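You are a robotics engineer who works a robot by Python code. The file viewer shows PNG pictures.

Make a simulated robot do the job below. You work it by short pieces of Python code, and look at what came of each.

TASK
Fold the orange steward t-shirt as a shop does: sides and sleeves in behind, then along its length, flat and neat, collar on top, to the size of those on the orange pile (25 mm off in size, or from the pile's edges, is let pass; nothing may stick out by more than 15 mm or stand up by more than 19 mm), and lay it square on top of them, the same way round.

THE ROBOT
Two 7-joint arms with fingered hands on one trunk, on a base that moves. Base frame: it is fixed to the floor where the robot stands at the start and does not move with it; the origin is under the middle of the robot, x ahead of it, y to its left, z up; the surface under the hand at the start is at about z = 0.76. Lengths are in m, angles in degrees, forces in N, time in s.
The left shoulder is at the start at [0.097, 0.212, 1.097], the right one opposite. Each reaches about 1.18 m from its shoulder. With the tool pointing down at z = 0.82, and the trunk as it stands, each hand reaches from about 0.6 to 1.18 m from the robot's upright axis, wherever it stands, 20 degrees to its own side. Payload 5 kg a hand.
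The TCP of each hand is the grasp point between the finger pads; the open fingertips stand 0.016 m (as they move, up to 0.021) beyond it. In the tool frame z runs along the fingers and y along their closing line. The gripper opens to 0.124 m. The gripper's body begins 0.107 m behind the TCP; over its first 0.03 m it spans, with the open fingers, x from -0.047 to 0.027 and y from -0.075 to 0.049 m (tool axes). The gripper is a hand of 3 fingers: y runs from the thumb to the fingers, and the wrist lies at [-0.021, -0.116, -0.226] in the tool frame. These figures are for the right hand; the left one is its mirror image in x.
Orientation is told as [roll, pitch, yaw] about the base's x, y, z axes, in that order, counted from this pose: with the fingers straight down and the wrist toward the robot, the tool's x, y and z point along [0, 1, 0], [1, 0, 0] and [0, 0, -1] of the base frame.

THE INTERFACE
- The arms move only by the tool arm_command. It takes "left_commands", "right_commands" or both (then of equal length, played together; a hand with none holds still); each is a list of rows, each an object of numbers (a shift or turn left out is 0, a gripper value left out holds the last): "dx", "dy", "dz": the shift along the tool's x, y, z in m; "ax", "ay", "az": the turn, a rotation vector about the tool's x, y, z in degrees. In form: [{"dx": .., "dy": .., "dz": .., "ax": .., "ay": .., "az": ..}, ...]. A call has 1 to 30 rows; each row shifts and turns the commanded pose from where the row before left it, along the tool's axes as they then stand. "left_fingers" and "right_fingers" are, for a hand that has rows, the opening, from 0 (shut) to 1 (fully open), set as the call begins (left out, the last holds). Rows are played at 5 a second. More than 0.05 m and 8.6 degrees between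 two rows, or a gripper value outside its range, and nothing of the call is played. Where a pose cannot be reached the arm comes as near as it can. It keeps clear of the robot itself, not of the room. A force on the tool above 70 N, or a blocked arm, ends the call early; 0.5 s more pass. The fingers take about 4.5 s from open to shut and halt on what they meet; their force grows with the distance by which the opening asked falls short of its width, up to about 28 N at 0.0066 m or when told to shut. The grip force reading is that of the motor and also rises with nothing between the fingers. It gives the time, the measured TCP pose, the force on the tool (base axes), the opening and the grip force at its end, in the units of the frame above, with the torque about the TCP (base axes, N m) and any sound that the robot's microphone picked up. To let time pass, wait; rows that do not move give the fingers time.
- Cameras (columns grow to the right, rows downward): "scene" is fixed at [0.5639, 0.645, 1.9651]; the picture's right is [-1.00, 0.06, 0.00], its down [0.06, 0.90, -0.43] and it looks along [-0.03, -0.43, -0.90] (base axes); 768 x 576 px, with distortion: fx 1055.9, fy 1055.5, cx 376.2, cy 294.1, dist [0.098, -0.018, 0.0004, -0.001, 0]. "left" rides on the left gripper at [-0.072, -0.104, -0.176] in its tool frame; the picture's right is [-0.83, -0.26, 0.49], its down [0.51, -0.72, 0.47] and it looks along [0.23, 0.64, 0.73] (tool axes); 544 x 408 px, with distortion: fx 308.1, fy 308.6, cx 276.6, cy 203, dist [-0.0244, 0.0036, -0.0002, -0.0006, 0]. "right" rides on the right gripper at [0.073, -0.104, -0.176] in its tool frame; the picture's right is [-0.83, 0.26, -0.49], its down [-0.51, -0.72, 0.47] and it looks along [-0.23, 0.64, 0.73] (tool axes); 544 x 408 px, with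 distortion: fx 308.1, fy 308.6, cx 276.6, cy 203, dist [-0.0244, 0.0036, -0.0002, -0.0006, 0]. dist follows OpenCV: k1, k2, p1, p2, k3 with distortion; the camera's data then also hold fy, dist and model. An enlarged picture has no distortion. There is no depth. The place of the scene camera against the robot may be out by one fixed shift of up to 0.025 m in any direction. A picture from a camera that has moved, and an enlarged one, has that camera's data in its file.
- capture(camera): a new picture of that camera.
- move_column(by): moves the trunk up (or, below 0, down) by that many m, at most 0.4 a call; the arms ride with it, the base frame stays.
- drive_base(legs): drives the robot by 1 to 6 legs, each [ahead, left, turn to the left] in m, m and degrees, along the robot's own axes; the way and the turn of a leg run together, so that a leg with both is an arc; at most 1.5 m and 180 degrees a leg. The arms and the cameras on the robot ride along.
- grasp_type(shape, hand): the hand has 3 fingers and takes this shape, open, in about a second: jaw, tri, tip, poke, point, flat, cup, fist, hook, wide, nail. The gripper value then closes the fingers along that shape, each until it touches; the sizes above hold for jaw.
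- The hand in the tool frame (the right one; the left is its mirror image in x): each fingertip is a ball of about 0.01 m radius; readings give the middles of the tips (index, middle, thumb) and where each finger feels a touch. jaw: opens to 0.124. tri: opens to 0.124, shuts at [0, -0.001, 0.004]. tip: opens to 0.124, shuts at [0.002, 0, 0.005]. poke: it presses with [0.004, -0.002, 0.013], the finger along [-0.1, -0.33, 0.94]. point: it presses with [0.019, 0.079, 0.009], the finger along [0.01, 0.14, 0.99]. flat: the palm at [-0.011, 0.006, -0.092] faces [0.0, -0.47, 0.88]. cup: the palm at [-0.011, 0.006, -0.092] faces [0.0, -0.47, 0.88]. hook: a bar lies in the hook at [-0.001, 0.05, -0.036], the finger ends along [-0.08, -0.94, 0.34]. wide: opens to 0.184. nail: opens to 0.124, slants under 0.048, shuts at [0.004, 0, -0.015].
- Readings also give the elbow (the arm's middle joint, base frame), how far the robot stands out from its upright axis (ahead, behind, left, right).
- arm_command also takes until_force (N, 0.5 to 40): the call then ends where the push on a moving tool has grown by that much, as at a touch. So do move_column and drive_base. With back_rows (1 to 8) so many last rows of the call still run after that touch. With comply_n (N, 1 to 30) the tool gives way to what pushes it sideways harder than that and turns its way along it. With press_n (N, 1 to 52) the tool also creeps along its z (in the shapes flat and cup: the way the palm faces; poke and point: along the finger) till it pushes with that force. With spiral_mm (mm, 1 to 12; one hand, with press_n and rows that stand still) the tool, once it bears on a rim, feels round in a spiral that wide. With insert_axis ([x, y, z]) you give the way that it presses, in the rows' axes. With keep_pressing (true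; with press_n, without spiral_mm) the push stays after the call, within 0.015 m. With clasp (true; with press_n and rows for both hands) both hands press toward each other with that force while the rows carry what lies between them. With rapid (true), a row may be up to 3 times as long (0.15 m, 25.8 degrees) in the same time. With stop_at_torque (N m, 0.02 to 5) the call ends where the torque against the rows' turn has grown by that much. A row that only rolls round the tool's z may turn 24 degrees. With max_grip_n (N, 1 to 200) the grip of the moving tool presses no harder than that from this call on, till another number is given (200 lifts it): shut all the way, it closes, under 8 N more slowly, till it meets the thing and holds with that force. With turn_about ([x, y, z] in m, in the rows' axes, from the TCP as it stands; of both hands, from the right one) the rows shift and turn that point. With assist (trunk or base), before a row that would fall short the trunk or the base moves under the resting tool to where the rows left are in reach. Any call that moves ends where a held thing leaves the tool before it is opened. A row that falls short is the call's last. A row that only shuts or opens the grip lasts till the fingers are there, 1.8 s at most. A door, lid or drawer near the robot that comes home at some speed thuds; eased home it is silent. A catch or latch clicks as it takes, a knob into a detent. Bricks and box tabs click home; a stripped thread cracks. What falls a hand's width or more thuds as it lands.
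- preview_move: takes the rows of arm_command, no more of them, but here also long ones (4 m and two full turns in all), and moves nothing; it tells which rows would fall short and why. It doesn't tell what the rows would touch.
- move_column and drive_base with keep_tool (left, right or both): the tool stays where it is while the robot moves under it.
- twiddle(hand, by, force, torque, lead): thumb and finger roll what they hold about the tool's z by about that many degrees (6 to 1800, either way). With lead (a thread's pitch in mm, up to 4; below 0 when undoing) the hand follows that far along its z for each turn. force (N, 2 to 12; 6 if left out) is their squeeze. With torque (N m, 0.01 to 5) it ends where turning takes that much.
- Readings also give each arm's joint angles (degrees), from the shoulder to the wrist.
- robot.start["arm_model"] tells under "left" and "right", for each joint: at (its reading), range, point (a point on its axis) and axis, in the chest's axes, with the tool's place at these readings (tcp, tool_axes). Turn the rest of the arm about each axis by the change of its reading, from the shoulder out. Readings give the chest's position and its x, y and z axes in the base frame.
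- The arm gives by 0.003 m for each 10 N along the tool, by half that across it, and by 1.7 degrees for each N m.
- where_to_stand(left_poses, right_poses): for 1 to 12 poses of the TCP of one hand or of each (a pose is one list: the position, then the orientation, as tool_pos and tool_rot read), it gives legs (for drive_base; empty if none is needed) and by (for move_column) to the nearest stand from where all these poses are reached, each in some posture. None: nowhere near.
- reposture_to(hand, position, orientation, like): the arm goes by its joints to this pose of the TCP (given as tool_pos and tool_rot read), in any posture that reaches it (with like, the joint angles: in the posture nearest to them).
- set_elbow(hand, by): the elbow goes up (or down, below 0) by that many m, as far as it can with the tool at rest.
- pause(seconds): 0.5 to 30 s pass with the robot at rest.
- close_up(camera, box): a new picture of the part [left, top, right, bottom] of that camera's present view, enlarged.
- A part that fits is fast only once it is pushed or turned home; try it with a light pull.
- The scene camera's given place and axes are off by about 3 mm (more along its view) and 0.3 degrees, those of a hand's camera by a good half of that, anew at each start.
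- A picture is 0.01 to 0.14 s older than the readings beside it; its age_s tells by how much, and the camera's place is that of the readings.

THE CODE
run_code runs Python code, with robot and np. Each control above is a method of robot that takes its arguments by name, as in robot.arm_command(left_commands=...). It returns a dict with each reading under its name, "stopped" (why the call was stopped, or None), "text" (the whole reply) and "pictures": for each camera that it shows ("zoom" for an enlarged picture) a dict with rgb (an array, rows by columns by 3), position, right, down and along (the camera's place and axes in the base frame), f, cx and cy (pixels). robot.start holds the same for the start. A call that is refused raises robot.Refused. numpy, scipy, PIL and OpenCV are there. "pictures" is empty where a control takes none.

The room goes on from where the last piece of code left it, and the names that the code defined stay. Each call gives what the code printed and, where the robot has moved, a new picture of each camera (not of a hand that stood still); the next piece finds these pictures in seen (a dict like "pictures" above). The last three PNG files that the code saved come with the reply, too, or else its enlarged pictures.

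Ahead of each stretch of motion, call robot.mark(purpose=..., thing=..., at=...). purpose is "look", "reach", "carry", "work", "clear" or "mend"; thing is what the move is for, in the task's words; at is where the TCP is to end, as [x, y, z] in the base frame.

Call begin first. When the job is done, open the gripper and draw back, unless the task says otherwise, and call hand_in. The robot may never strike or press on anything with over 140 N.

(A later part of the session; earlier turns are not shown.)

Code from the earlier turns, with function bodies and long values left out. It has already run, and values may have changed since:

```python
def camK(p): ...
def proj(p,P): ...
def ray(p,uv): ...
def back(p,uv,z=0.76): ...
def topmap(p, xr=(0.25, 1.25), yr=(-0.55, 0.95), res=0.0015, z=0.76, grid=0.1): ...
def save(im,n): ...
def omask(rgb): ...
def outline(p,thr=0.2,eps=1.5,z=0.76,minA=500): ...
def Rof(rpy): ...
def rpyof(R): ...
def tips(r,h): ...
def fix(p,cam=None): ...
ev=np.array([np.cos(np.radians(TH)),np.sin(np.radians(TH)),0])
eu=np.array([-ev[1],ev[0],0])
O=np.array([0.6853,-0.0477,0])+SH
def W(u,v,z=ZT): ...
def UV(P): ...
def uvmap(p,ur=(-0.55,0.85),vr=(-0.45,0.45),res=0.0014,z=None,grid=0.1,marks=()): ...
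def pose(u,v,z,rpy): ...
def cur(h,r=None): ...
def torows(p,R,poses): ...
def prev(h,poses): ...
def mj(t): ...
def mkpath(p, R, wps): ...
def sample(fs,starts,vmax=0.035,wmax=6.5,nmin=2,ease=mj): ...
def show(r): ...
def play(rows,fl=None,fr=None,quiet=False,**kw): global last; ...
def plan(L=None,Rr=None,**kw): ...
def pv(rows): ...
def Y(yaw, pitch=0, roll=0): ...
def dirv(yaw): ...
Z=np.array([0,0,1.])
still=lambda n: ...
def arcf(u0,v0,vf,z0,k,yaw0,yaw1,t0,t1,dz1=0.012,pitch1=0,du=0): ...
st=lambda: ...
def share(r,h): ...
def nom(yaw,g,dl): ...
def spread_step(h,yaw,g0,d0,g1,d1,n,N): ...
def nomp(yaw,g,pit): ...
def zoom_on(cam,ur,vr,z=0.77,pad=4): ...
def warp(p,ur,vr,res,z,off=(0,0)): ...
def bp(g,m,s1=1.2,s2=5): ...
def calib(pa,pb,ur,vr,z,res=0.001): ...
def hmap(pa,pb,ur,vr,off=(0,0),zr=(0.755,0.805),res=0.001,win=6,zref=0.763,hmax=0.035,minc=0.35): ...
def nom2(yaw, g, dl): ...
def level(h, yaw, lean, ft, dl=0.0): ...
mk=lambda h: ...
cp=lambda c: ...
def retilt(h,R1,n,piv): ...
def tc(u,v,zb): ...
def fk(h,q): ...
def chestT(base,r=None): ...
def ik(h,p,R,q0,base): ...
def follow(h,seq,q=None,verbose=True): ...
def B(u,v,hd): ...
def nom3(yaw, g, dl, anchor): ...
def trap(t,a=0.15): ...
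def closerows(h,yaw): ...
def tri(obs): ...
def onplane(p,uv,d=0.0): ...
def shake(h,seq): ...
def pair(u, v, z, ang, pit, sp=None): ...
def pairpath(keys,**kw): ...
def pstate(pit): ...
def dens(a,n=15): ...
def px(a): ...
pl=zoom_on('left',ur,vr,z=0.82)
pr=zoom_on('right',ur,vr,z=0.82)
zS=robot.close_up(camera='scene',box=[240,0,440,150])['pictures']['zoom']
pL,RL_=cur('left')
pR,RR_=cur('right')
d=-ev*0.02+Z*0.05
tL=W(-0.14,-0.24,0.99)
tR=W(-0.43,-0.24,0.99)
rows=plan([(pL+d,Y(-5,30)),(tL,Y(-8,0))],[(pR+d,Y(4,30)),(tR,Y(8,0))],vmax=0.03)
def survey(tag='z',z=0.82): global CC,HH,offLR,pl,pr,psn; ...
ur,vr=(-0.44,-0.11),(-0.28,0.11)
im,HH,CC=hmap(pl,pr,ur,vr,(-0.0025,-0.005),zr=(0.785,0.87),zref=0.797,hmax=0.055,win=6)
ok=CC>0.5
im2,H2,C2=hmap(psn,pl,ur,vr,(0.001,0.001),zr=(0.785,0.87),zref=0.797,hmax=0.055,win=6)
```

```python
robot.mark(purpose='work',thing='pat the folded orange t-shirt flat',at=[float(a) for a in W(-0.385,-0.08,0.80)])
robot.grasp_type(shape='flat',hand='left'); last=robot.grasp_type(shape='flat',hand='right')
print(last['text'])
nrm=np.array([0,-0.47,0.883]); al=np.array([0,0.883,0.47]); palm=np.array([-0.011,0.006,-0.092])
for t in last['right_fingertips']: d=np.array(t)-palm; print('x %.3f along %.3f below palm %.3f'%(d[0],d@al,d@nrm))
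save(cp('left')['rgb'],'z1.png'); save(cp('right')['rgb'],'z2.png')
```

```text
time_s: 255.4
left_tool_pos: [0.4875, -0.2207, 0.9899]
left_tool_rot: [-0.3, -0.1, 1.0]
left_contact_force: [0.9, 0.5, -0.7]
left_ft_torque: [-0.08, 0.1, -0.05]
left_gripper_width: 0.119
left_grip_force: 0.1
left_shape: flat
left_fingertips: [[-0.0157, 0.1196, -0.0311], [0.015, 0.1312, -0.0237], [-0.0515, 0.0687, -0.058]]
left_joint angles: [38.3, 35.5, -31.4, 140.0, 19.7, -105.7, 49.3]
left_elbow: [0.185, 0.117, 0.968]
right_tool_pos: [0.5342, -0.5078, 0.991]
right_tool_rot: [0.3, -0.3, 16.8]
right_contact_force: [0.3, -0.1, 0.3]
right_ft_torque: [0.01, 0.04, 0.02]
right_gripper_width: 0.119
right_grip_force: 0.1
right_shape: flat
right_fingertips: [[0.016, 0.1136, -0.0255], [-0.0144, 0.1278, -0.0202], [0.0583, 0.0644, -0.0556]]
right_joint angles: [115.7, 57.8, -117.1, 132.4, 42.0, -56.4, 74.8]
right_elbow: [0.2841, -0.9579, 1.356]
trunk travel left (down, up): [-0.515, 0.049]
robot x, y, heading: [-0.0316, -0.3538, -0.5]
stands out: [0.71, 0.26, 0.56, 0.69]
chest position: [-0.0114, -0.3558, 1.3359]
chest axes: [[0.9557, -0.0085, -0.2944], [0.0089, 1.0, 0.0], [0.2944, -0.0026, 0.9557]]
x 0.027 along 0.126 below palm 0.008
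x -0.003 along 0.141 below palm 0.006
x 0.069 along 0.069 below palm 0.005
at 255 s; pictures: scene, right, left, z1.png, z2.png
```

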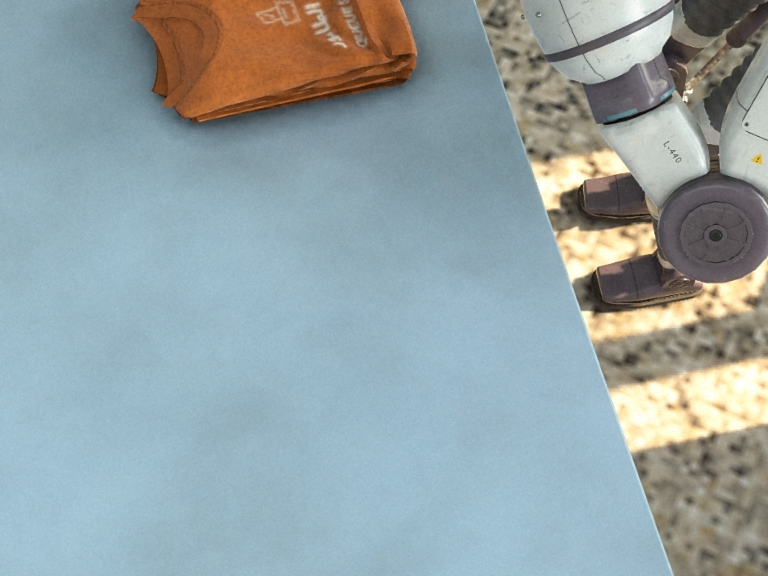

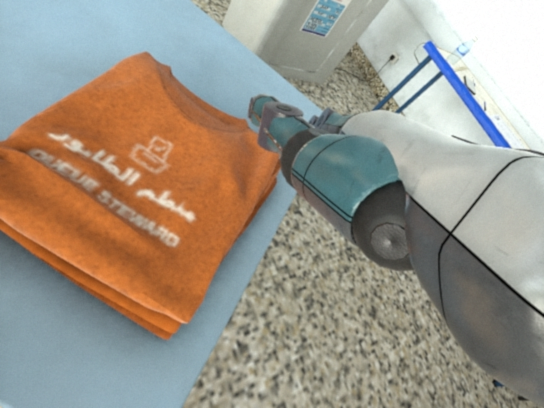

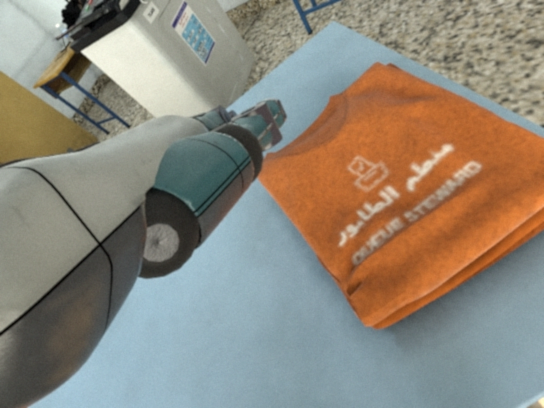

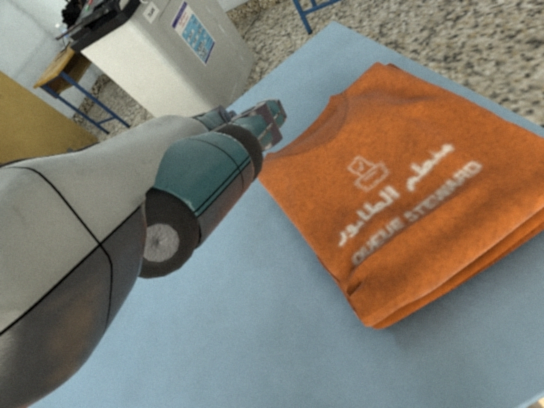

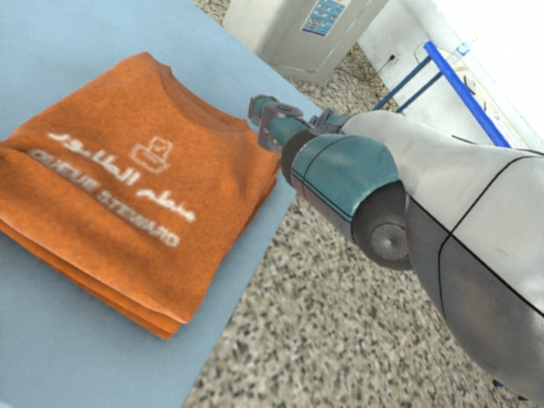

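```python
print(st())
r=robot.capture(camera="scene")
from PIL import Image
Image.fromarray(r["pictures"]["scene"]["rgb"]).save("s0.png")
r=robot.capture(camera="left")
Image.fromarray(r["pictures"]["left"]["rgb"]).save("s1.png")
r=robot.capture(camera="right")
Image.fromarray(r["pictures"]["right"]["rgb"]).save("s2.png")
```

```text
{'left': (array([ 0.4875, -0.2207,  0.9899]), array([[-0.0174,  0.9998,  0.0018],
       [ 0.9998,  0.0175, -0.0052],
       [-0.0052,  0.0017, -1.    ]])), 'right': (array([ 0.5342, -0.5078,  0.991 ]), array([[-0.2891,  0.9573,  0.0035],
       [ 0.9573,  0.289 ,  0.0065],
       [ 0.0052,  0.0052, -1.    ]]))}
at 255 s; pictures: s0.png, s1.png, s2.png
```

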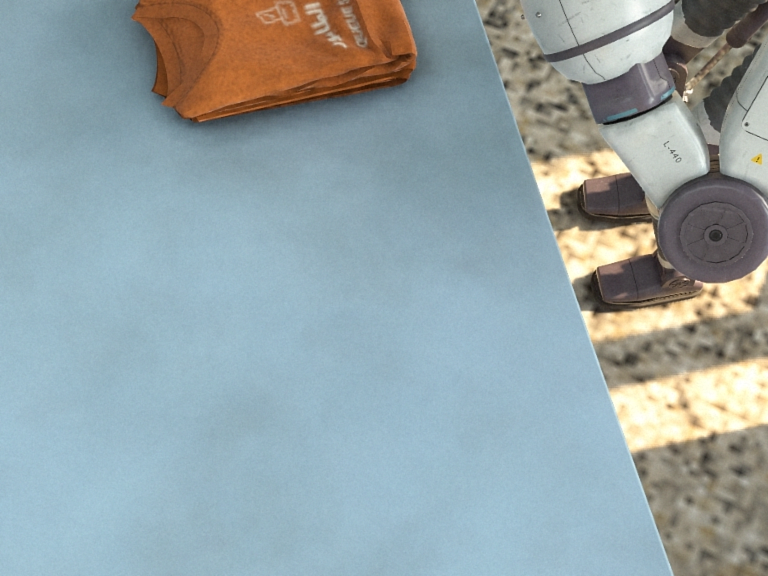

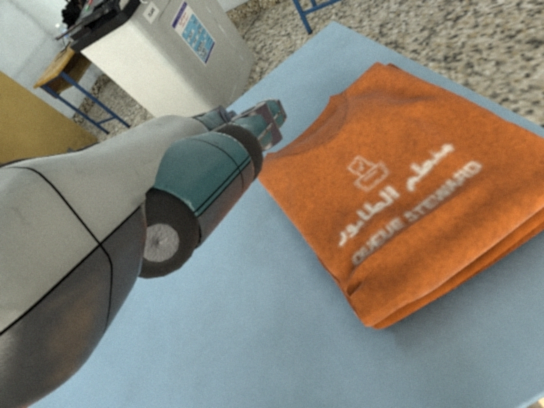

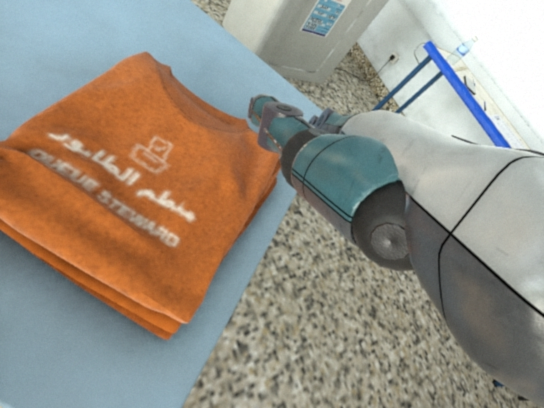

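```python
survey()
im,H,c=hmap(pl,pr,(-0.44,-0.11),(-0.28,0.11),(-0.0025,-0.005),zr=(0.785,0.87),zref=0.797,hmax=0.055)
save(im,'h1.png')
print(last['text'])
TIP={h:np.array(last[h+'_fingertips']) for h in('left','right')}
for h in TIP:
    for pit in(18,20,22,24):
        R=Y(0,pit)
        sx=1 if h=='right' else -1
        pts=np.vstack([TIP[h],[[-0.011*sx,0.006,-0.092],[0.073*sx,-0.104,-0.176],[-0.021*sx,-0.116,-0.226]]])@R.T
        print(h,pit,np.round(np.c_[pts@eu,pts@ev,pts[:,2]],3).tolist())
```

```text
time_s: 255.4
left_tool_pos: [0.4875, -0.2207, 0.9899]
left_tool_rot: [-0.3, -0.1, 1.0]
left_contact_force: [0.9, 0.5, -0.7]
left_ft_torque: [-0.08, 0.1, -0.05]
left_gripper_width: 0.119
left_grip_force: 0.1
left_shape: flat
left_fingertips: [[-0.0157, 0.1196, -0.0311], [0.015, 0.1312, -0.0237], [-0.0515, 0.0687, -0.058]]
left_joint angles: [38.3, 35.5, -31.4, 140.0, 19.7, -105.7, 49.3]
left_elbow: [0.185, 0.117, 0.968]
right_tool_pos: [0.5342, -0.5078, 0.991]
right_tool_rot: [0.3, -0.3, 16.8]
right_contact_force: [0.3, -0.1, 0.3]
right_ft_torque: [0.01, 0.04, 0.02]
right_gripper_width: 0.119
right_grip_force: 0.1
right_shape: flat
right_fingertips: [[0.016, 0.1136, -0.0255], [-0.0144, 0.1278, -0.0202], [0.0583, 0.0644, -0.0556]]
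right_joint angles: [115.7, 57.8, -117.1, 132.4, 42.0, -56.4, 74.8]
right_elbow: [0.2841, -0.9579, 1.356]
trunk travel left (down, up): [-0.515, 0.049]
robot x, y, heading: [-0.0316, -0.3538, -0.5]
stands out: [0.71, 0.26, 0.56, 0.69]
chest position: [-0.0114, -0.3558, 1.3359]
chest axes: [[0.9557, -0.0085, -0.2944], [0.0089, 1.0, 0.0], [0.2944, -0.0026, 0.9557]]
left 18 [[-0.016, 0.104, 0.067], [0.015, 0.117, 0.063], [-0.051, 0.047, 0.076], [0.011, -0.023, 0.089], [-0.073, -0.153, 0.135], [0.021, -0.18, 0.179]]
left 20 [[-0.016, 0.102, 0.07], [0.015, 0.115, 0.067], [-0.051, 0.045, 0.078], [0.011, -0.026, 0.089], [-0.073, -0.158, 0.13], [0.021, -0.186, 0.173]]
left 22 [[-0.016, 0.099, 0.074], [0.015, 0.113, 0.071], [-0.051, 0.042, 0.08], [0.011, -0.029, 0.088], [-0.073, -0.162, 0.124], [0.021, -0.192, 0.166]]
left 24 [[-0.016, 0.097, 0.077], [0.015, 0.11, 0.075], [-0.052, 0.039, 0.081], [0.011, -0.032, 0.086], [-0.073, -0.167, 0.118], [0.021, -0.198, 0.159]]
right 18 [[0.016, 0.1, 0.059], [-0.014, 0.115, 0.059], [0.058, 0.044, 0.073], [-0.011, -0.023, 0.089], [0.073, -0.153, 0.135], [-0.021, -0.18, 0.179]]
right 20 [[0.016, 0.098, 0.063], [-0.014, 0.113, 0.063], [0.058, 0.041, 0.074], [-0.011, -0.026, 0.089], [0.073, -0.158, 0.13], [-0.021, -0.186, 0.173]]
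right 22 [[0.016, 0.096, 0.066], [-0.014, 0.111, 0.067], [0.058, 0.039, 0.076], [-0.011, -0.029, 0.088], [0.073, -0.162, 0.124], [-0.021, -0.192, 0.166]]
right 24 [[0.016, 0.093, 0.07], [-0.014, 0.109, 0.07], [0.058, 0.036, 0.077], [-0.011, -0.032, 0.086], [0.073, -0.167, 0.118], [-0.021, -0.198, 0.159]]
at 255 s; pictures: z1.png, h1.png
```

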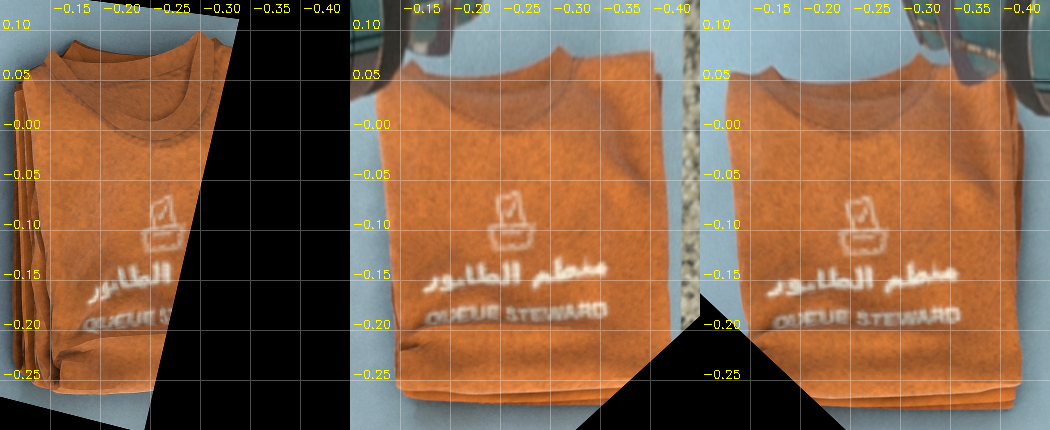

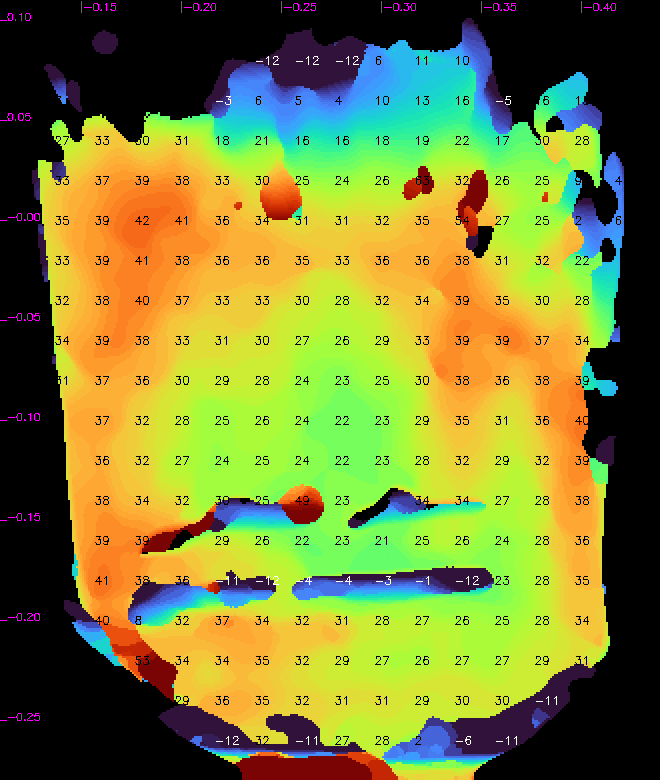

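```python
PIT=21
def flatpose(h,u,v,zb,yaw=0):
    R=Y(yaw,PIT); T=TIP[h][:2]@R.T
    m=T.mean(0); m[2]=T[:,2].min()-0.01
    return (W(u,v,zb)-m,R)
def padz(h,r=None):
    r=last if r is None else r
    T=tips(r,h); return np.round([[*UV(t)[:2],t[2]-0.01] for t in T],4).tolist()
A={'left':(-0.168,0.03),'right':(-0.370,0.0)}
wl=[flatpose('left',*A['left'],0.89),flatpose('left',*A['left'],0.826)]
wr=[flatpose('right',*A['right'],0.89),flatpose('right',*A['right'],0.826)]
rows=plan(wl,wr,vmax=0.03)
pv(rows)
print(robot.preview_move(**{h+'_commands':v for h,v in rows.items()})['text'])
```

```text
15 rows: every row is in reach
every row is in reach
left fingertips at the last pose, as now bent (base frame): [[0.755, -0.222, 0.839], [0.763, -0.189, 0.836], [0.705, -0.266, 0.846]]
right fingertips at the last pose, as now bent (base frame): [[0.752, -0.396, 0.835], [0.772, -0.424, 0.835], [0.689, -0.363, 0.846]]
at 255 s; pictures: scene
```

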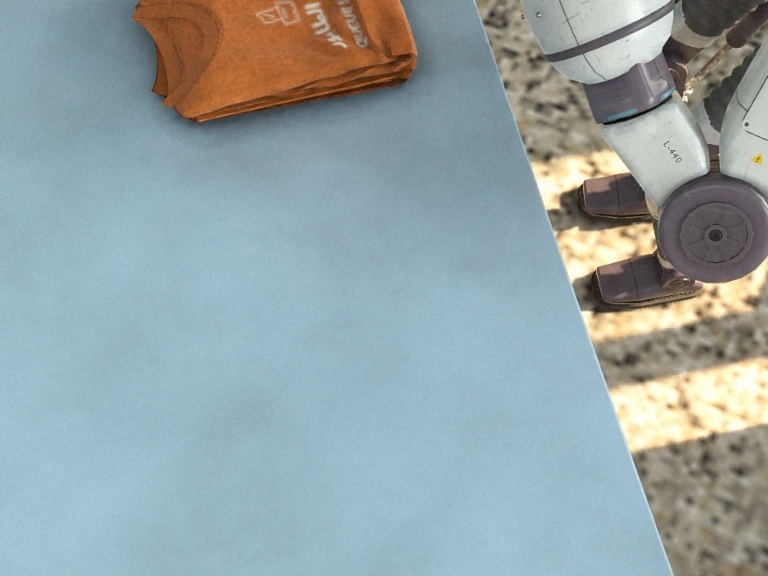

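```python
YW={'left':-6,'right':6}
A={'left':(-0.172,0.03),'right':(-0.370,0.0)}
w={h:[flatpose(h,*A[h],0.885,YW[h]),flatpose(h,*A[h],0.824,YW[h])] for h in A}
rows=plan(w['left'],w['right'],vmax=0.03)
if pv(rows):
    robot.mark(purpose="work",thing="orange t-shirt: pat the shoulders flat",at=[float(x) for x in w['left'][-1][0]])
    play(rows)
    for h in A: print(h,padz(h),last[h+'_elbow'])
```

```text
15 rows: every row is in reach
left uv [-0.1599 -0.0767] z 0.7648 rot [0.0, -21.0, 3.4] F [0.3, 0.4, -0.1] w 0.119 g 0.1 q [28.7, 30.8, -38.9, 107.1, -15.0, -57.6, 58.0]
right uv [-0.3828 -0.1047] z 0.7687 rot [-0.5, -20.8, 15.9] F [0.3, -0.2, 0.1] w 0.119 g 0.0 q [83.8, 41.6, -111.1, 104.3, -10.2, -49.3, 101.8]
t 258.9 stopped None
Traceback (most recent call last):
  File "code92", line 8, in <module>
    for h in A: print(h,padz(h),last[h+'_elbow'])
                        ~~~~^^^
  File "code91", line 8, in padz
    T=tips(r,h); return np.round([[*UV(t)[:2],t[2]-0.01] for t in T],4).tolist()
                        ~~~~~~~~^^^^^^^^^^^^^^^^^^^^^^^^^^^^^^^^^^^^^^^
ValueError: setting an array element with a sequence. The requested array has an inhomogeneous shape after 2 dimensions. The detected shape was (3, 2) + inhomogeneous part.
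at 259 s; pictures: scene, right, left
```

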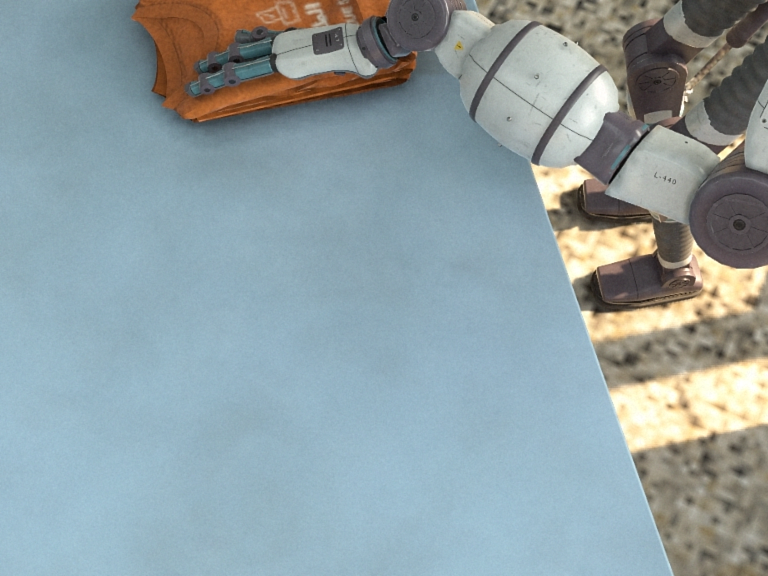

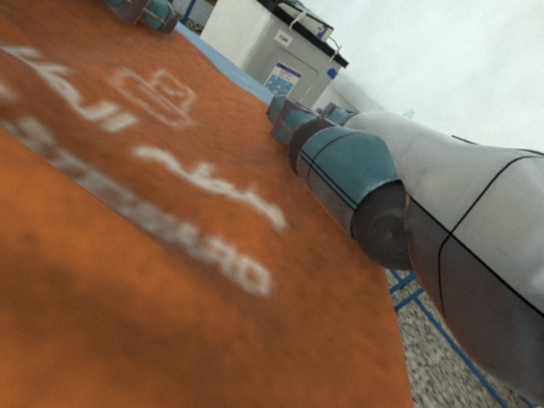

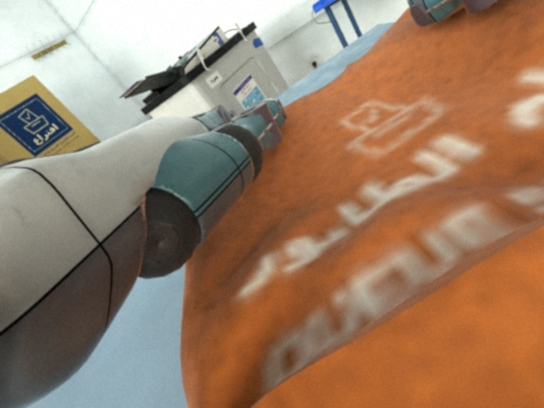

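```python
def padz(h,r=None):
    r=last if r is None else r
    out=[]
    for t in tips(r,h):
        d=t-O; out.append([round(float(d@eu),4),round(float(d@ev),4),round(float(t[2]-0.01),4)])
    return out
print(O)
for h in A: print(h,padz(h),last[h+'_elbow'])
zero={'dx':0,'dy':0,'dz':0,'ax':0,'ay':0,'az':0}
rows={h:[dict(zero) for _ in range(5)] for h in A}
play(rows,press_n=3)
for h in A: print(h,padz(h))
print(last['text'])
```

```text
[ 0.7023 -0.0447  0.    ]
left [[-0.1859, 0.0217, 0.8267], [-0.1567, 0.0383, 0.8239], [-0.2156, -0.0388, 0.8336]] [0.124, 0.0799, 0.922]
right [[-0.3548, -0.0077, 0.8289], [-0.3844, 0.0103, 0.8282], [-0.3272, -0.0668, 0.8369]] [0.3469, -0.8629, 1.1677]
left uv [-0.1599 -0.0767] z 0.7594 rot [0.0, -21.1, 3.4] F [0.7, 0.1, 0.5] w 0.0 g 0.1 q [28.5, 30.6, -38.9, 106.5, -15.5, -56.9, 58.2]
right uv [-0.3827 -0.1051] z 0.7627 rot [-0.4, -20.8, 16.0] F [0.1, -0.2, 0.0] w 0.119 g 0.0 q [83.2, 41.4, -110.9, 103.8, -10.9, -49.1, 102.0]
t 263.8 stopped None
left [[-0.186, 0.0215, 0.8203], [-0.1567, 0.0382, 0.8187], [-0.2156, -0.039, 0.8282]]
right [[-0.3546, -0.0081, 0.8229], [-0.3842, 0.0099, 0.8221], [-0.3271, -0.0673, 0.831]]
time_s: 263.8
left_tool_pos: [0.6525, -0.2149, 0.7594]
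left_tool_rot: [0.0, -21.1, 3.4]
left_contact_force: [0.7, 0.1, 0.5]
left_mean force: [0.46, 0.35, 0.31]
left_ft_torque: [0.0, -0.01, -0.02]
left_gripper_width: 0.0
left_grip_force: 0.1
left_shape: flat
left_fingertips: [[-0.0159, 0.1191, -0.03], [0.015, 0.1312, -0.0237], [-0.0515, 0.0687, -0.058]]
left_joint angles: [28.5, 30.6, -38.9, 106.5, -15.5, -56.9, 58.2]
left_elbow: [0.122, 0.079, 0.9199]
right_tool_pos: [0.6604, -0.4394, 0.7627]
right_tool_rot: [-0.4, -20.8, 16.0]
right_contact_force: [0.1, -0.2, 0.0]
right_mean force: [0.25, -0.1, 0.03]
right_ft_torque: [0.02, -0.01, 0.05]
right_gripper_width: 0.119
right_grip_force: 0.0
right_shape: flat
right_fingertips: [[0.0164, 0.1181, -0.0304], [-0.015, 0.1313, -0.0243], [0.0504, 0.069, -0.0579]]
right_joint angles: [83.2, 41.4, -110.9, 103.8, -10.9, -49.1, 102.0]
right_elbow: [0.346, -0.8619, 1.1631]
left joints allow a turn about the tool's z of: [80.0, -160.0]
right joints allow a turn about the tool's z of: [130.0, -320.0]
trunk travel left (down, up): [-0.515, 0.049]
robot x, y, heading: [-0.0316, -0.3538, -0.5]
stands out: [0.82, 0.26, 0.53, 0.59]
chest position: [-0.0113, -0.3558, 1.3357]
chest axes: [[0.9555, -0.0085, -0.2948], [0.0089, 1.0, 0.0], [0.2947, -0.0026, 0.9556]]
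at 264 s; pictures: scene, right, left
```

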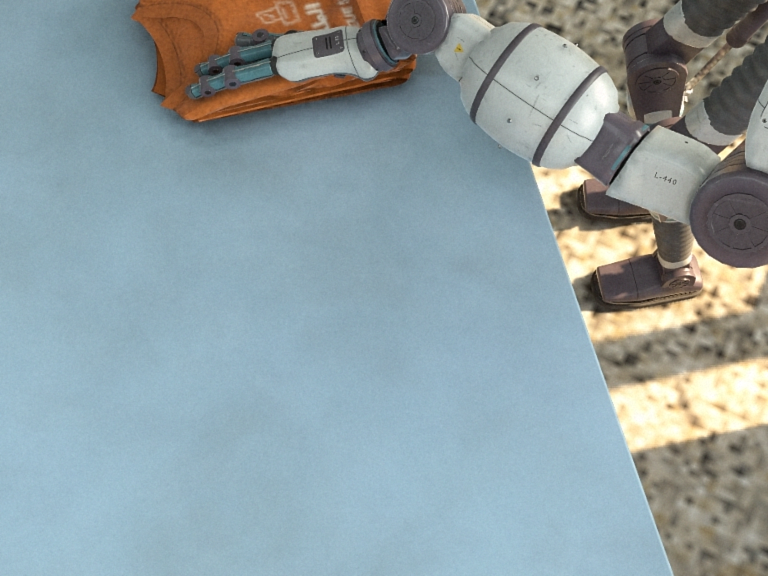

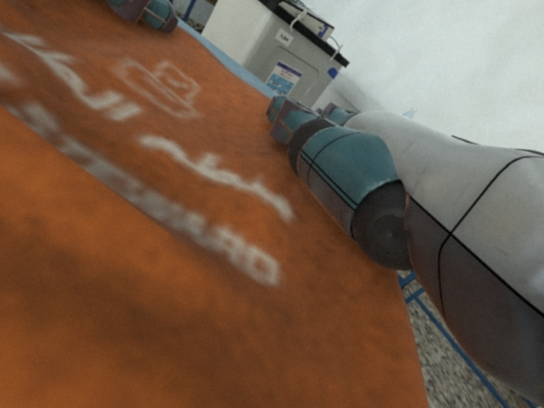

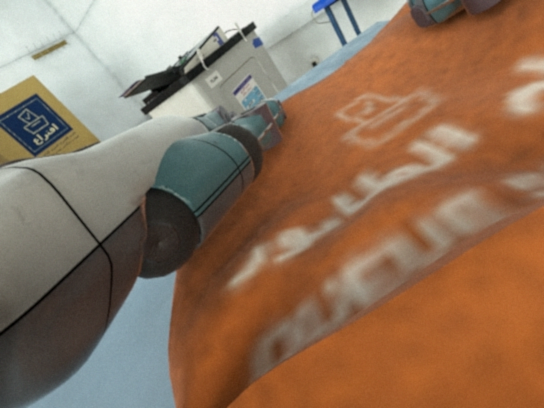

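```python
def relrows(h,ds):
    p,R=cur(h); return torows(p,R,[(p+np.array(d),R) for d in ds])
dn={'left':0.007,'right':0.010}
rows={h:relrows(h,[-Z*dn[h]*0.5,-Z*dn[h],-Z*dn[h],-Z*dn[h]-eu*0.002,-Z*dn[h]-eu*0.006,-Z*dn[h]-eu*0.008]) for h in A}
play(rows,press_n=2)
for h in A: print(h,padz(h))
rows={h:[dict(zero) for _ in range(6)] for h in A}
play(rows,press_n=9)
for h in A: print(h,padz(h),last[h+'_mean force'])
```

```text
left uv [-0.1676 -0.0773] z 0.7506 rot [-0.1, -21.2, 3.5] F [0.8, 1.4, 0.9] w 0.119 g 0.2 q [28.3, 29.4, -39.1, 105.4, -16.8, -56.4, 58.5]
right uv [-0.3906 -0.1057] z 0.7505 rot [-0.5, -20.9, 16.1] F [-0.1, 0.7, 1.1] w 0.119 g 0.0 q [81.7, 41.8, -110.2, 102.5, -12.6, -47.8, 102.5]
t 268.9 stopped None
left [[-0.1938, 0.0201, 0.8115], [-0.1641, 0.0374, 0.8101], [-0.2245, -0.0397, 0.8196]]
right [[-0.3619, -0.0084, 0.8111], [-0.3917, 0.0092, 0.8102], [-0.3329, -0.0683, 0.8192]]
left uv [-0.168  -0.0782] z 0.7441 rot [-0.1, -22.1, 3.5] F [2.2, 0.7, 6.9] w 0.0 g 0.1 q [27.5, 29.0, -38.9, 104.5, -18.6, -54.9, 59.5]
right uv [-0.3907 -0.1061] z 0.7441 rot [-0.4, -21.8, 16.0] F [3.0, 1.9, 7.5] w 0.0 g 0.1 q [80.2, 41.7, -109.6, 101.6, -14.8, -47.7, 103.5]
t 270.8 stopped None
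left [[-0.1928, 0.0187, 0.8098], [-0.1642, 0.0356, 0.8072], [-0.2231, -0.0412, 0.8142]] [0.73, 0.94, 4.23]
right [[-0.3624, -0.0099, 0.8063], [-0.3922, 0.0073, 0.8062], [-0.336, -0.0693, 0.8134]] [0.69, 0.82, 4.42]
at 271 s; pictures: scene, right, left
```

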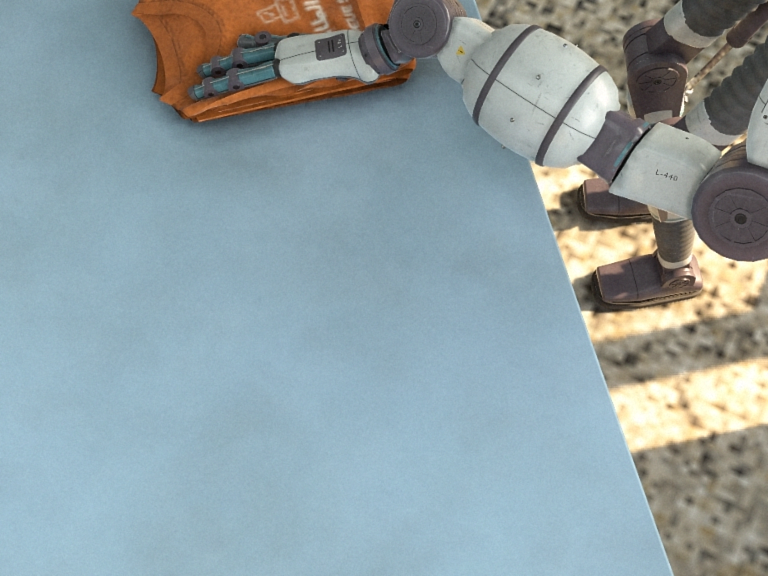

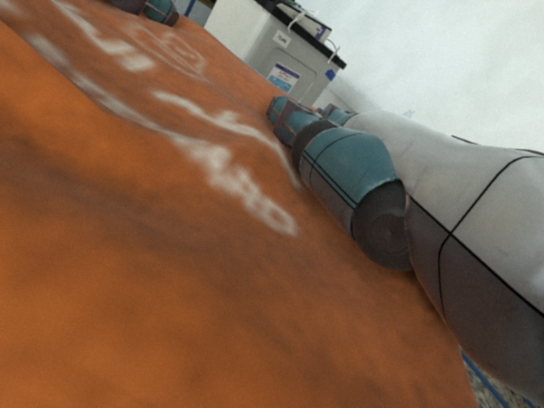

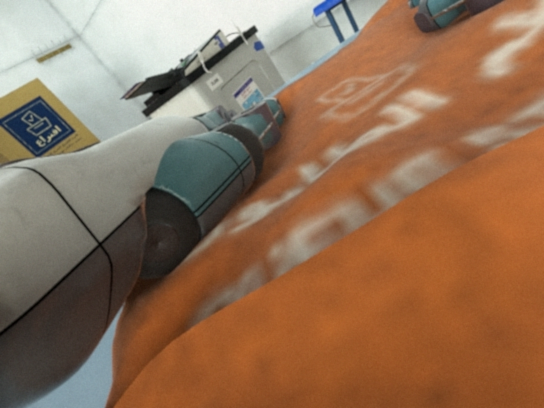

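```python
B={'left':(-0.170,-0.06),'right':(-0.392,-0.08)}
YW={'left':-4,'right':4}
w={}
for h in A:
    p,R=cur(h)
    w[h]=[(p+Z*0.025,R),(p+Z*0.045-ev*0.008,R),flatpose(h,*B[h],0.862,YW[h])]
rows=plan(w['left'],w['right'],vmax=0.022)
if pv(rows):
    robot.mark(purpose="work",thing="orange t-shirt: pat the side folds flat",at=[float(x) for x in w['left'][-1][0]])
    play(rows)
    for h in A: print(h,padz(h),last[h+'_elbow'])
z=robot.close_up(camera='scene',box=[120,0,430,150])
```

```text
9 rows: every row is in reach
left uv [-0.1623 -0.1658] z 0.8009 rot [0.0, -20.1, 4.9] F [0.3, 0.7, -0.3] w 0.0 g 0.1 q [21.5, 31.9, -38.3, 120.7, -18.6, -67.3, 57.9]
right uv [-0.4003 -0.1836] z 0.8058 rot [0.1, -20.3, 13.0] F [0.3, -0.1, -0.1] w 0.119 g 0.1 q [83.3, 49.4, -111.0, 118.1, -10.8, -57.6, 100.5]
t 275.7 stopped None
left [[-0.1865, -0.0663, 0.86], [-0.1568, -0.0505, 0.8589], [-0.2193, -0.1254, 0.8692]] [0.0711, 0.0891, 0.9141]
right [[-0.3779, -0.084, 0.8645], [-0.4088, -0.0699, 0.8582], [-0.3462, -0.1426, 0.8744]] [0.306, -0.9121, 1.181]
at 276 s; pictures: scene, right, left, 390_zoom.png
```

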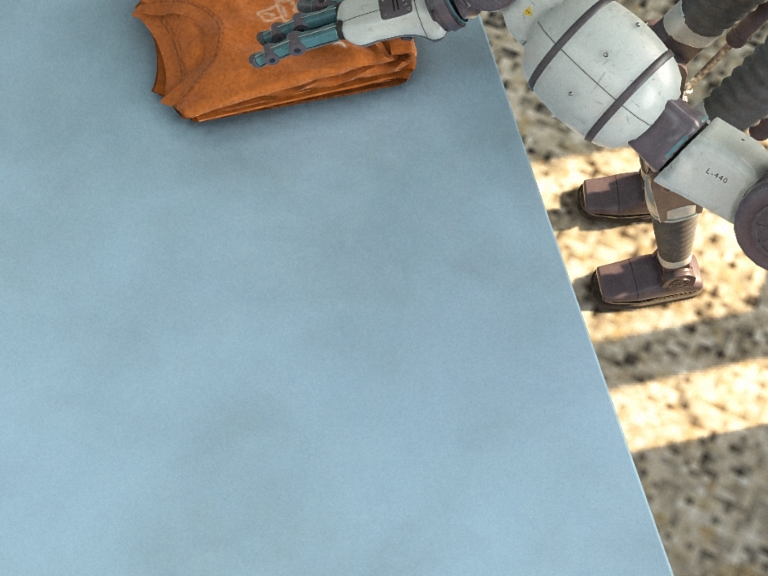

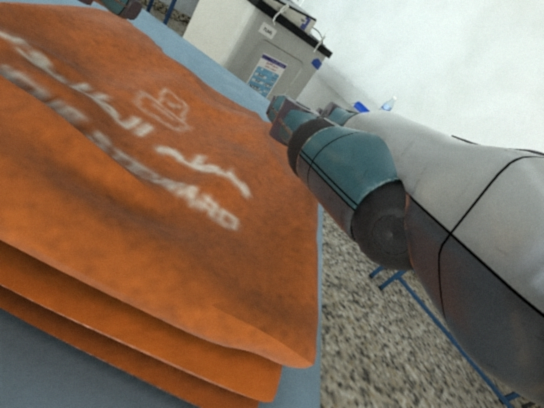

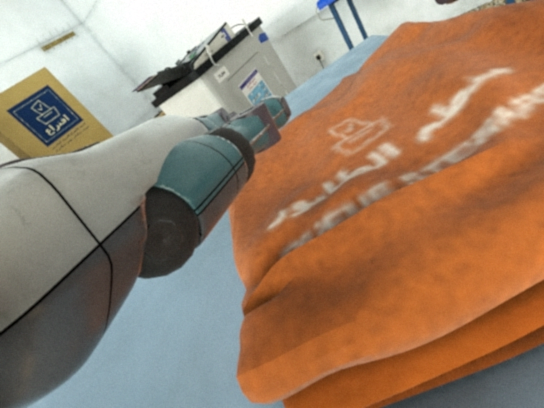

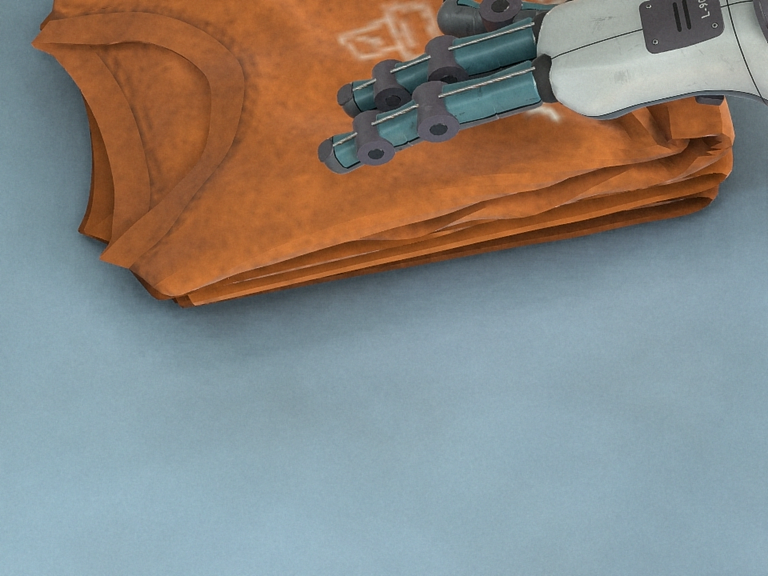

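```python
def patdown(P,zb=0.808,n=6,f=9):
    w={h:[flatpose(h,*P[h],zb,YW[h])] for h in P}
    rows=plan(w['left'],w['right'],vmax=0.014)
    play(rows,quiet=True)
    for h in P: print('down',h,padz(h),last[h+'_contact_force'])
    play({h:[dict(zero) for _ in range(n)] for h in P},press_n=f)
    for h in P: print('press',h,padz(h),last[h+'_mean force'])
patdown(B,zb=0.809,n=5)
C={'left':(-0.176,-0.165),'right':(-0.394,-0.165)}
w={}
for h in A:
    p,R=cur(h)
    w[h]=[(p+Z*0.025,R),(p+Z*0.045-ev*0.008,R),flatpose(h,*C[h],0.86,YW[h])]
rows=plan(w['left'],w['right'],vmax=0.022)
if pv(rows):
    robot.mark(purpose="work",thing="orange t-shirt: pat the near ends of the side folds flat",at=[float(x) for x in w['left'][-1][0]])
    play(rows)
    for h in A: print(h,padz(h),last[h+'_elbow'])
z=robot.close_up(camera='scene',box=[120,0,430,150])
```

```text
down left [[-0.1842, -0.0688, 0.8113], [-0.155, -0.0529, 0.809], [-0.2165, -0.1272, 0.8188]] [1.2, 0.8, 1.3]
down right [[-0.3764, -0.087, 0.8132], [-0.4061, -0.0723, 0.8135], [-0.3452, -0.1459, 0.8222]] [0.4, -0.1, 0.4]
left uv [-0.1621 -0.1677] z 0.7458 rot [-0.2, -21.7, 5.5] F [1.2, 1.0, 5.9] w 0.0 g 0.1 q [18.7, 30.4, -39.2, 114.5, -25.4, -60.5, 62.9]
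right uv [-0.3993 -0.1857] z 0.7442 rot [0.0, -21.7, 13.5] F [0.5, -0.2, 5.6] w 0.0 g 0.0 q [76.8, 47.0, -110.6, 111.3, -19.3, -55.4, 105.2]
t 279.1 stopped None
press left [[-0.1845, -0.0689, 0.8091], [-0.1553, -0.0535, 0.8076], [-0.2167, -0.1283, 0.8154]] [1.04, 0.86, 4.23]
press right [[-0.3752, -0.0867, 0.8072], [-0.4062, -0.0715, 0.8079], [-0.345, -0.1471, 0.8138]] [0.96, -0.01, 3.13]
10 rows: every row is in reach
left uv [-0.1687 -0.2717] z 0.7992 rot [0.2, -20.4, 5.3] F [0.5, 0.5, -0.4] w 0.0 g 0.1 q [11.4, 32.0, -41.4, 129.5, -29.4, -71.1, 60.9]
right uv [-0.4027 -0.2688] z 0.8048 rot [0.2, -20.3, 12.9] F [0.3, -0.3, 0.1] w 0.119 g 0.0 q [78.4, 54.8, -112.3, 126.9, -17.8, -62.7, 101.2]
t 281.7 stopped None
left [[-0.1926, -0.1716, 0.859], [-0.1627, -0.1558, 0.8572], [-0.2232, -0.2315, 0.8669]] [-0.0039, 0.089, 0.9111]
right [[-0.3793, -0.1702, 0.8638], [-0.4111, -0.1537, 0.8628], [-0.349, -0.2272, 0.8721]] [0.2619, -0.9417, 1.1712]
at 282 s; pictures: scene, right, left, 396_zoom.png
```

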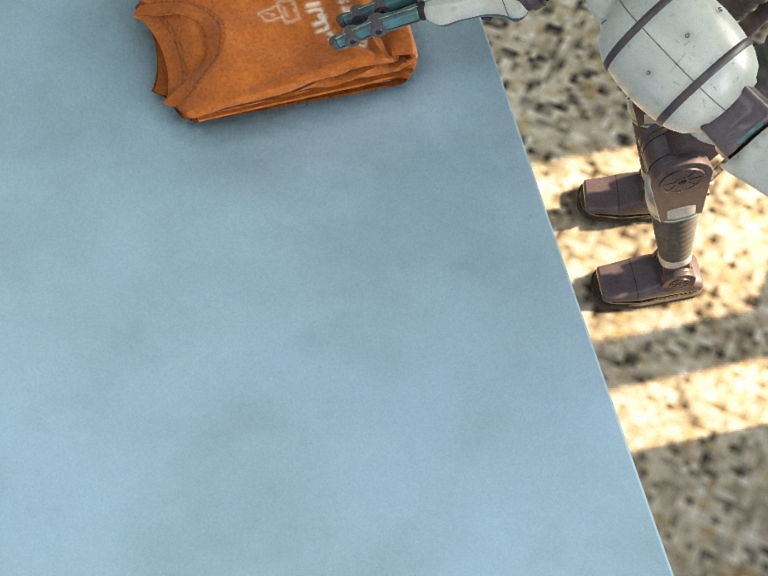

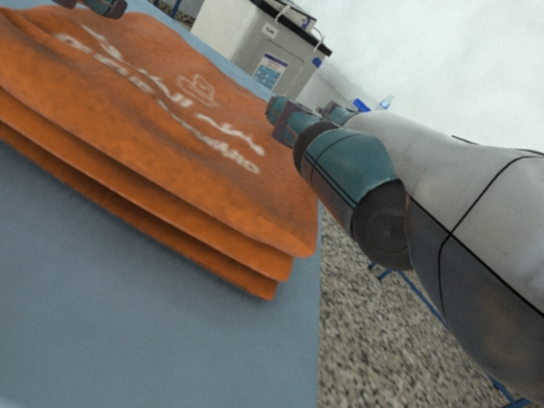

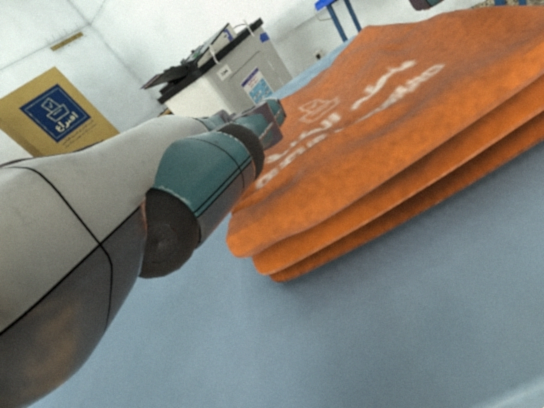

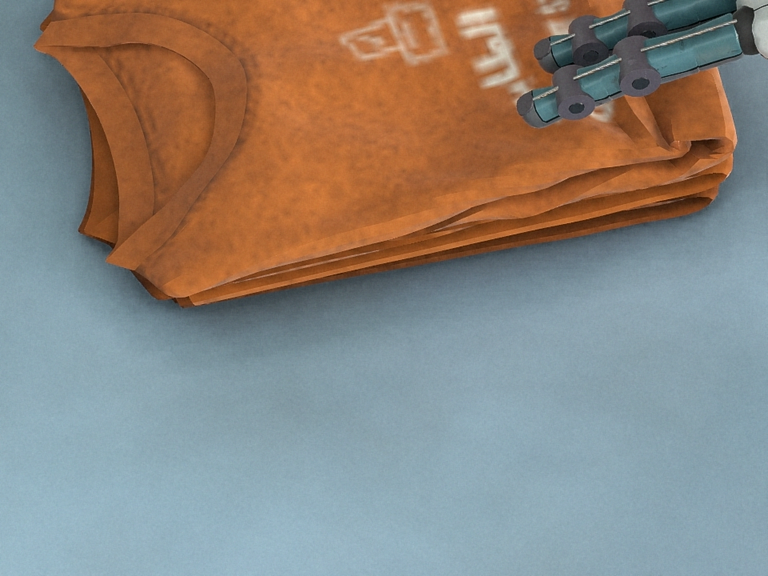

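```python
C={'left':(-0.178,-0.175),'right':(-0.392,-0.170)}
patdown(C,zb=0.809,n=5)
END={'left':(W(-0.139,-0.241,0.99),Y(-8,0)),'right':(W(-0.430,-0.241,0.991),Y(8,0))}
w={}
for h in A:
    p,R=cur(h)
    w[h]=[(p+Z*0.03,R),(p+Z*0.075,R),END[h]]
rows=plan(w['left'],w['right'],vmax=0.035)
if pv(rows):
    robot.mark(purpose="clear",thing="orange t-shirt on the pile",at=[float(x) for x in END['left'][0]])
    play(rows)
survey()
im,H,c=hmap(pl,pr,(-0.44,-0.11),(-0.28,0.11),(-0.0025,-0.005),zr=(0.785,0.87),zref=0.797,hmax=0.055)
save(im,'h1.png')
save(psn['rgb'],'sz.png')
```

```text
down left [[-0.1933, -0.1828, 0.8103], [-0.1629, -0.1659, 0.8098], [-0.224, -0.2428, 0.8176]] [0.9, 0.5, 1.6]
down right [[-0.3762, -0.1765, 0.8137], [-0.4079, -0.1598, 0.8128], [-0.3464, -0.2338, 0.8216]] [0.2, -0.2, 0.7]
left uv [-0.1694 -0.2823] z 0.7451 rot [0.2, -21.8, 5.2] F [1.4, 0.6, 5.9] w 0.0 g 0.0 q [8.3, 31.3, -42.6, 123.4, -36.2, -64.6, 66.7]
right uv [-0.4002 -0.2752] z 0.7463 rot [-0.2, -21.5, 13.5] F [0.6, -0.2, 4.2] w 0.0 g 0.0 q [72.6, 52.0, -112.8, 120.5, -25.6, -61.6, 105.5]
t 285.0 stopped None
press left [[-0.1923, -0.1858, 0.8084], [-0.1626, -0.1673, 0.8067], [-0.2239, -0.244, 0.8139]] [1.64, 0.59, 4.13]
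press right [[-0.3764, -0.1756, 0.8094], [-0.4068, -0.1613, 0.8079], [-0.3459, -0.2357, 0.8142]] [0.69, -0.2, 2.95]
11 rows: every row is in reach
left uv [-0.1398 -0.2381] z 0.9863 rot [-0.2, 1.2, 1.5] F [0.1, 0.6, -0.4] w 0.119 g 0.1 q [34.3, 28.0, -25.4, 139.0, 15.3, -109.1, 40.9]
right uv [-0.4296 -0.239 ] z 0.9893 rot [-0.1, 0.6, 17.3] F [0.1, 0.1, 0.4] w 0.0 g 0.0 q [107.6, 58.9, -107.6, 131.7, 43.8, -60.0, 69.4]
t 287.9 stopped None
at 288 s; pictures: scene, right, left, z1.png, h1.png, sz.png
```

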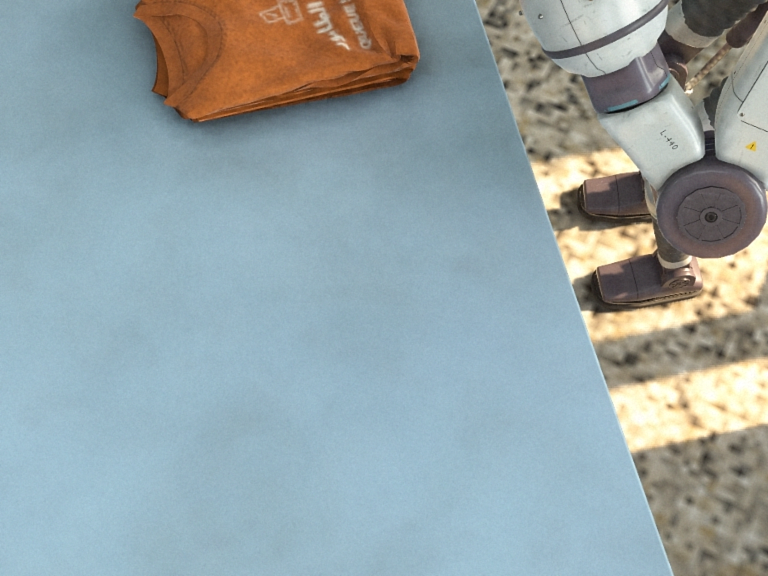

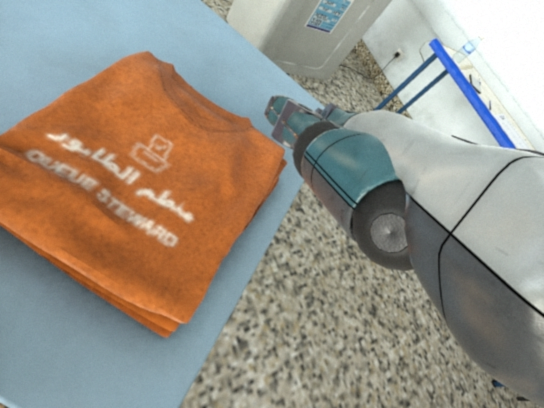

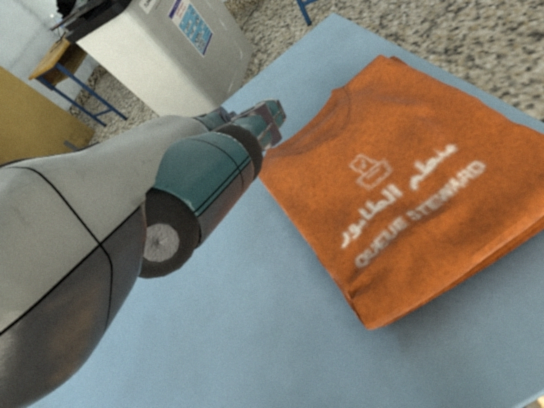

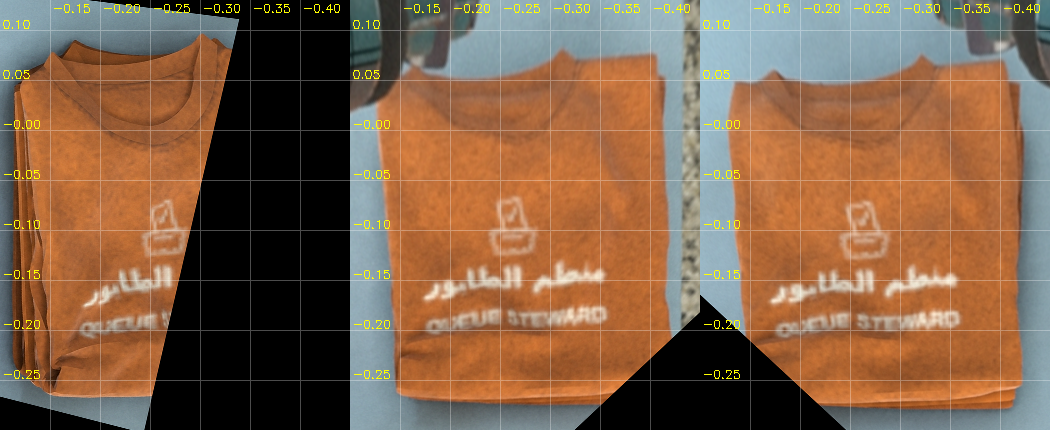

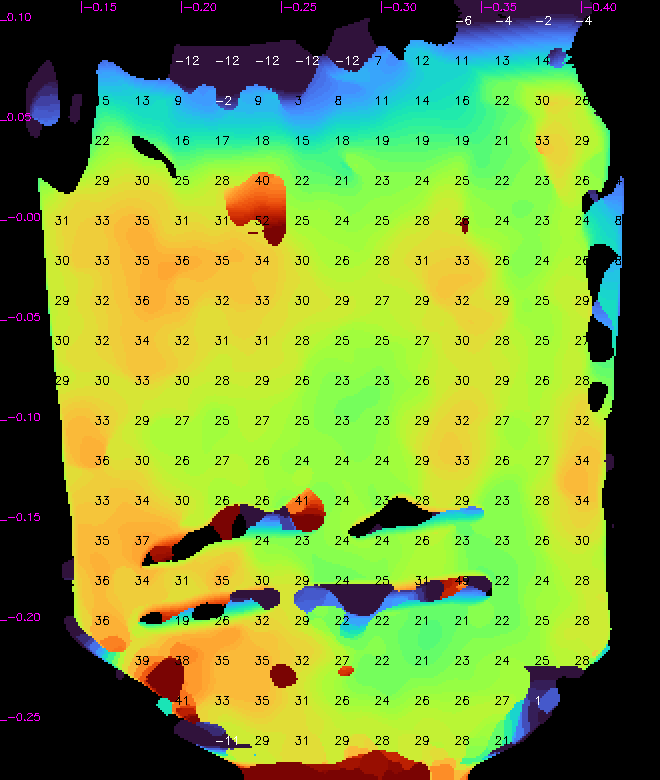

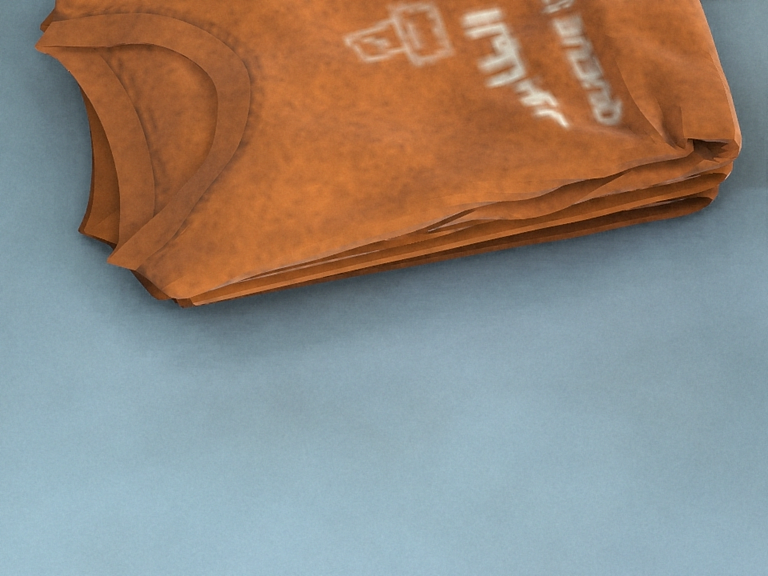

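```python
a=robot.close_up(camera='left',box=[300,200,476,332])['pictures']['zoom']
b=robot.close_up(camera='scene',box=[310,0,438,96])['pictures']['zoom']
save(a['rgb'],'a.png'); save(b['rgb'],'b.png')
```

```text
at 288 s; pictures: a.png, b.png
```

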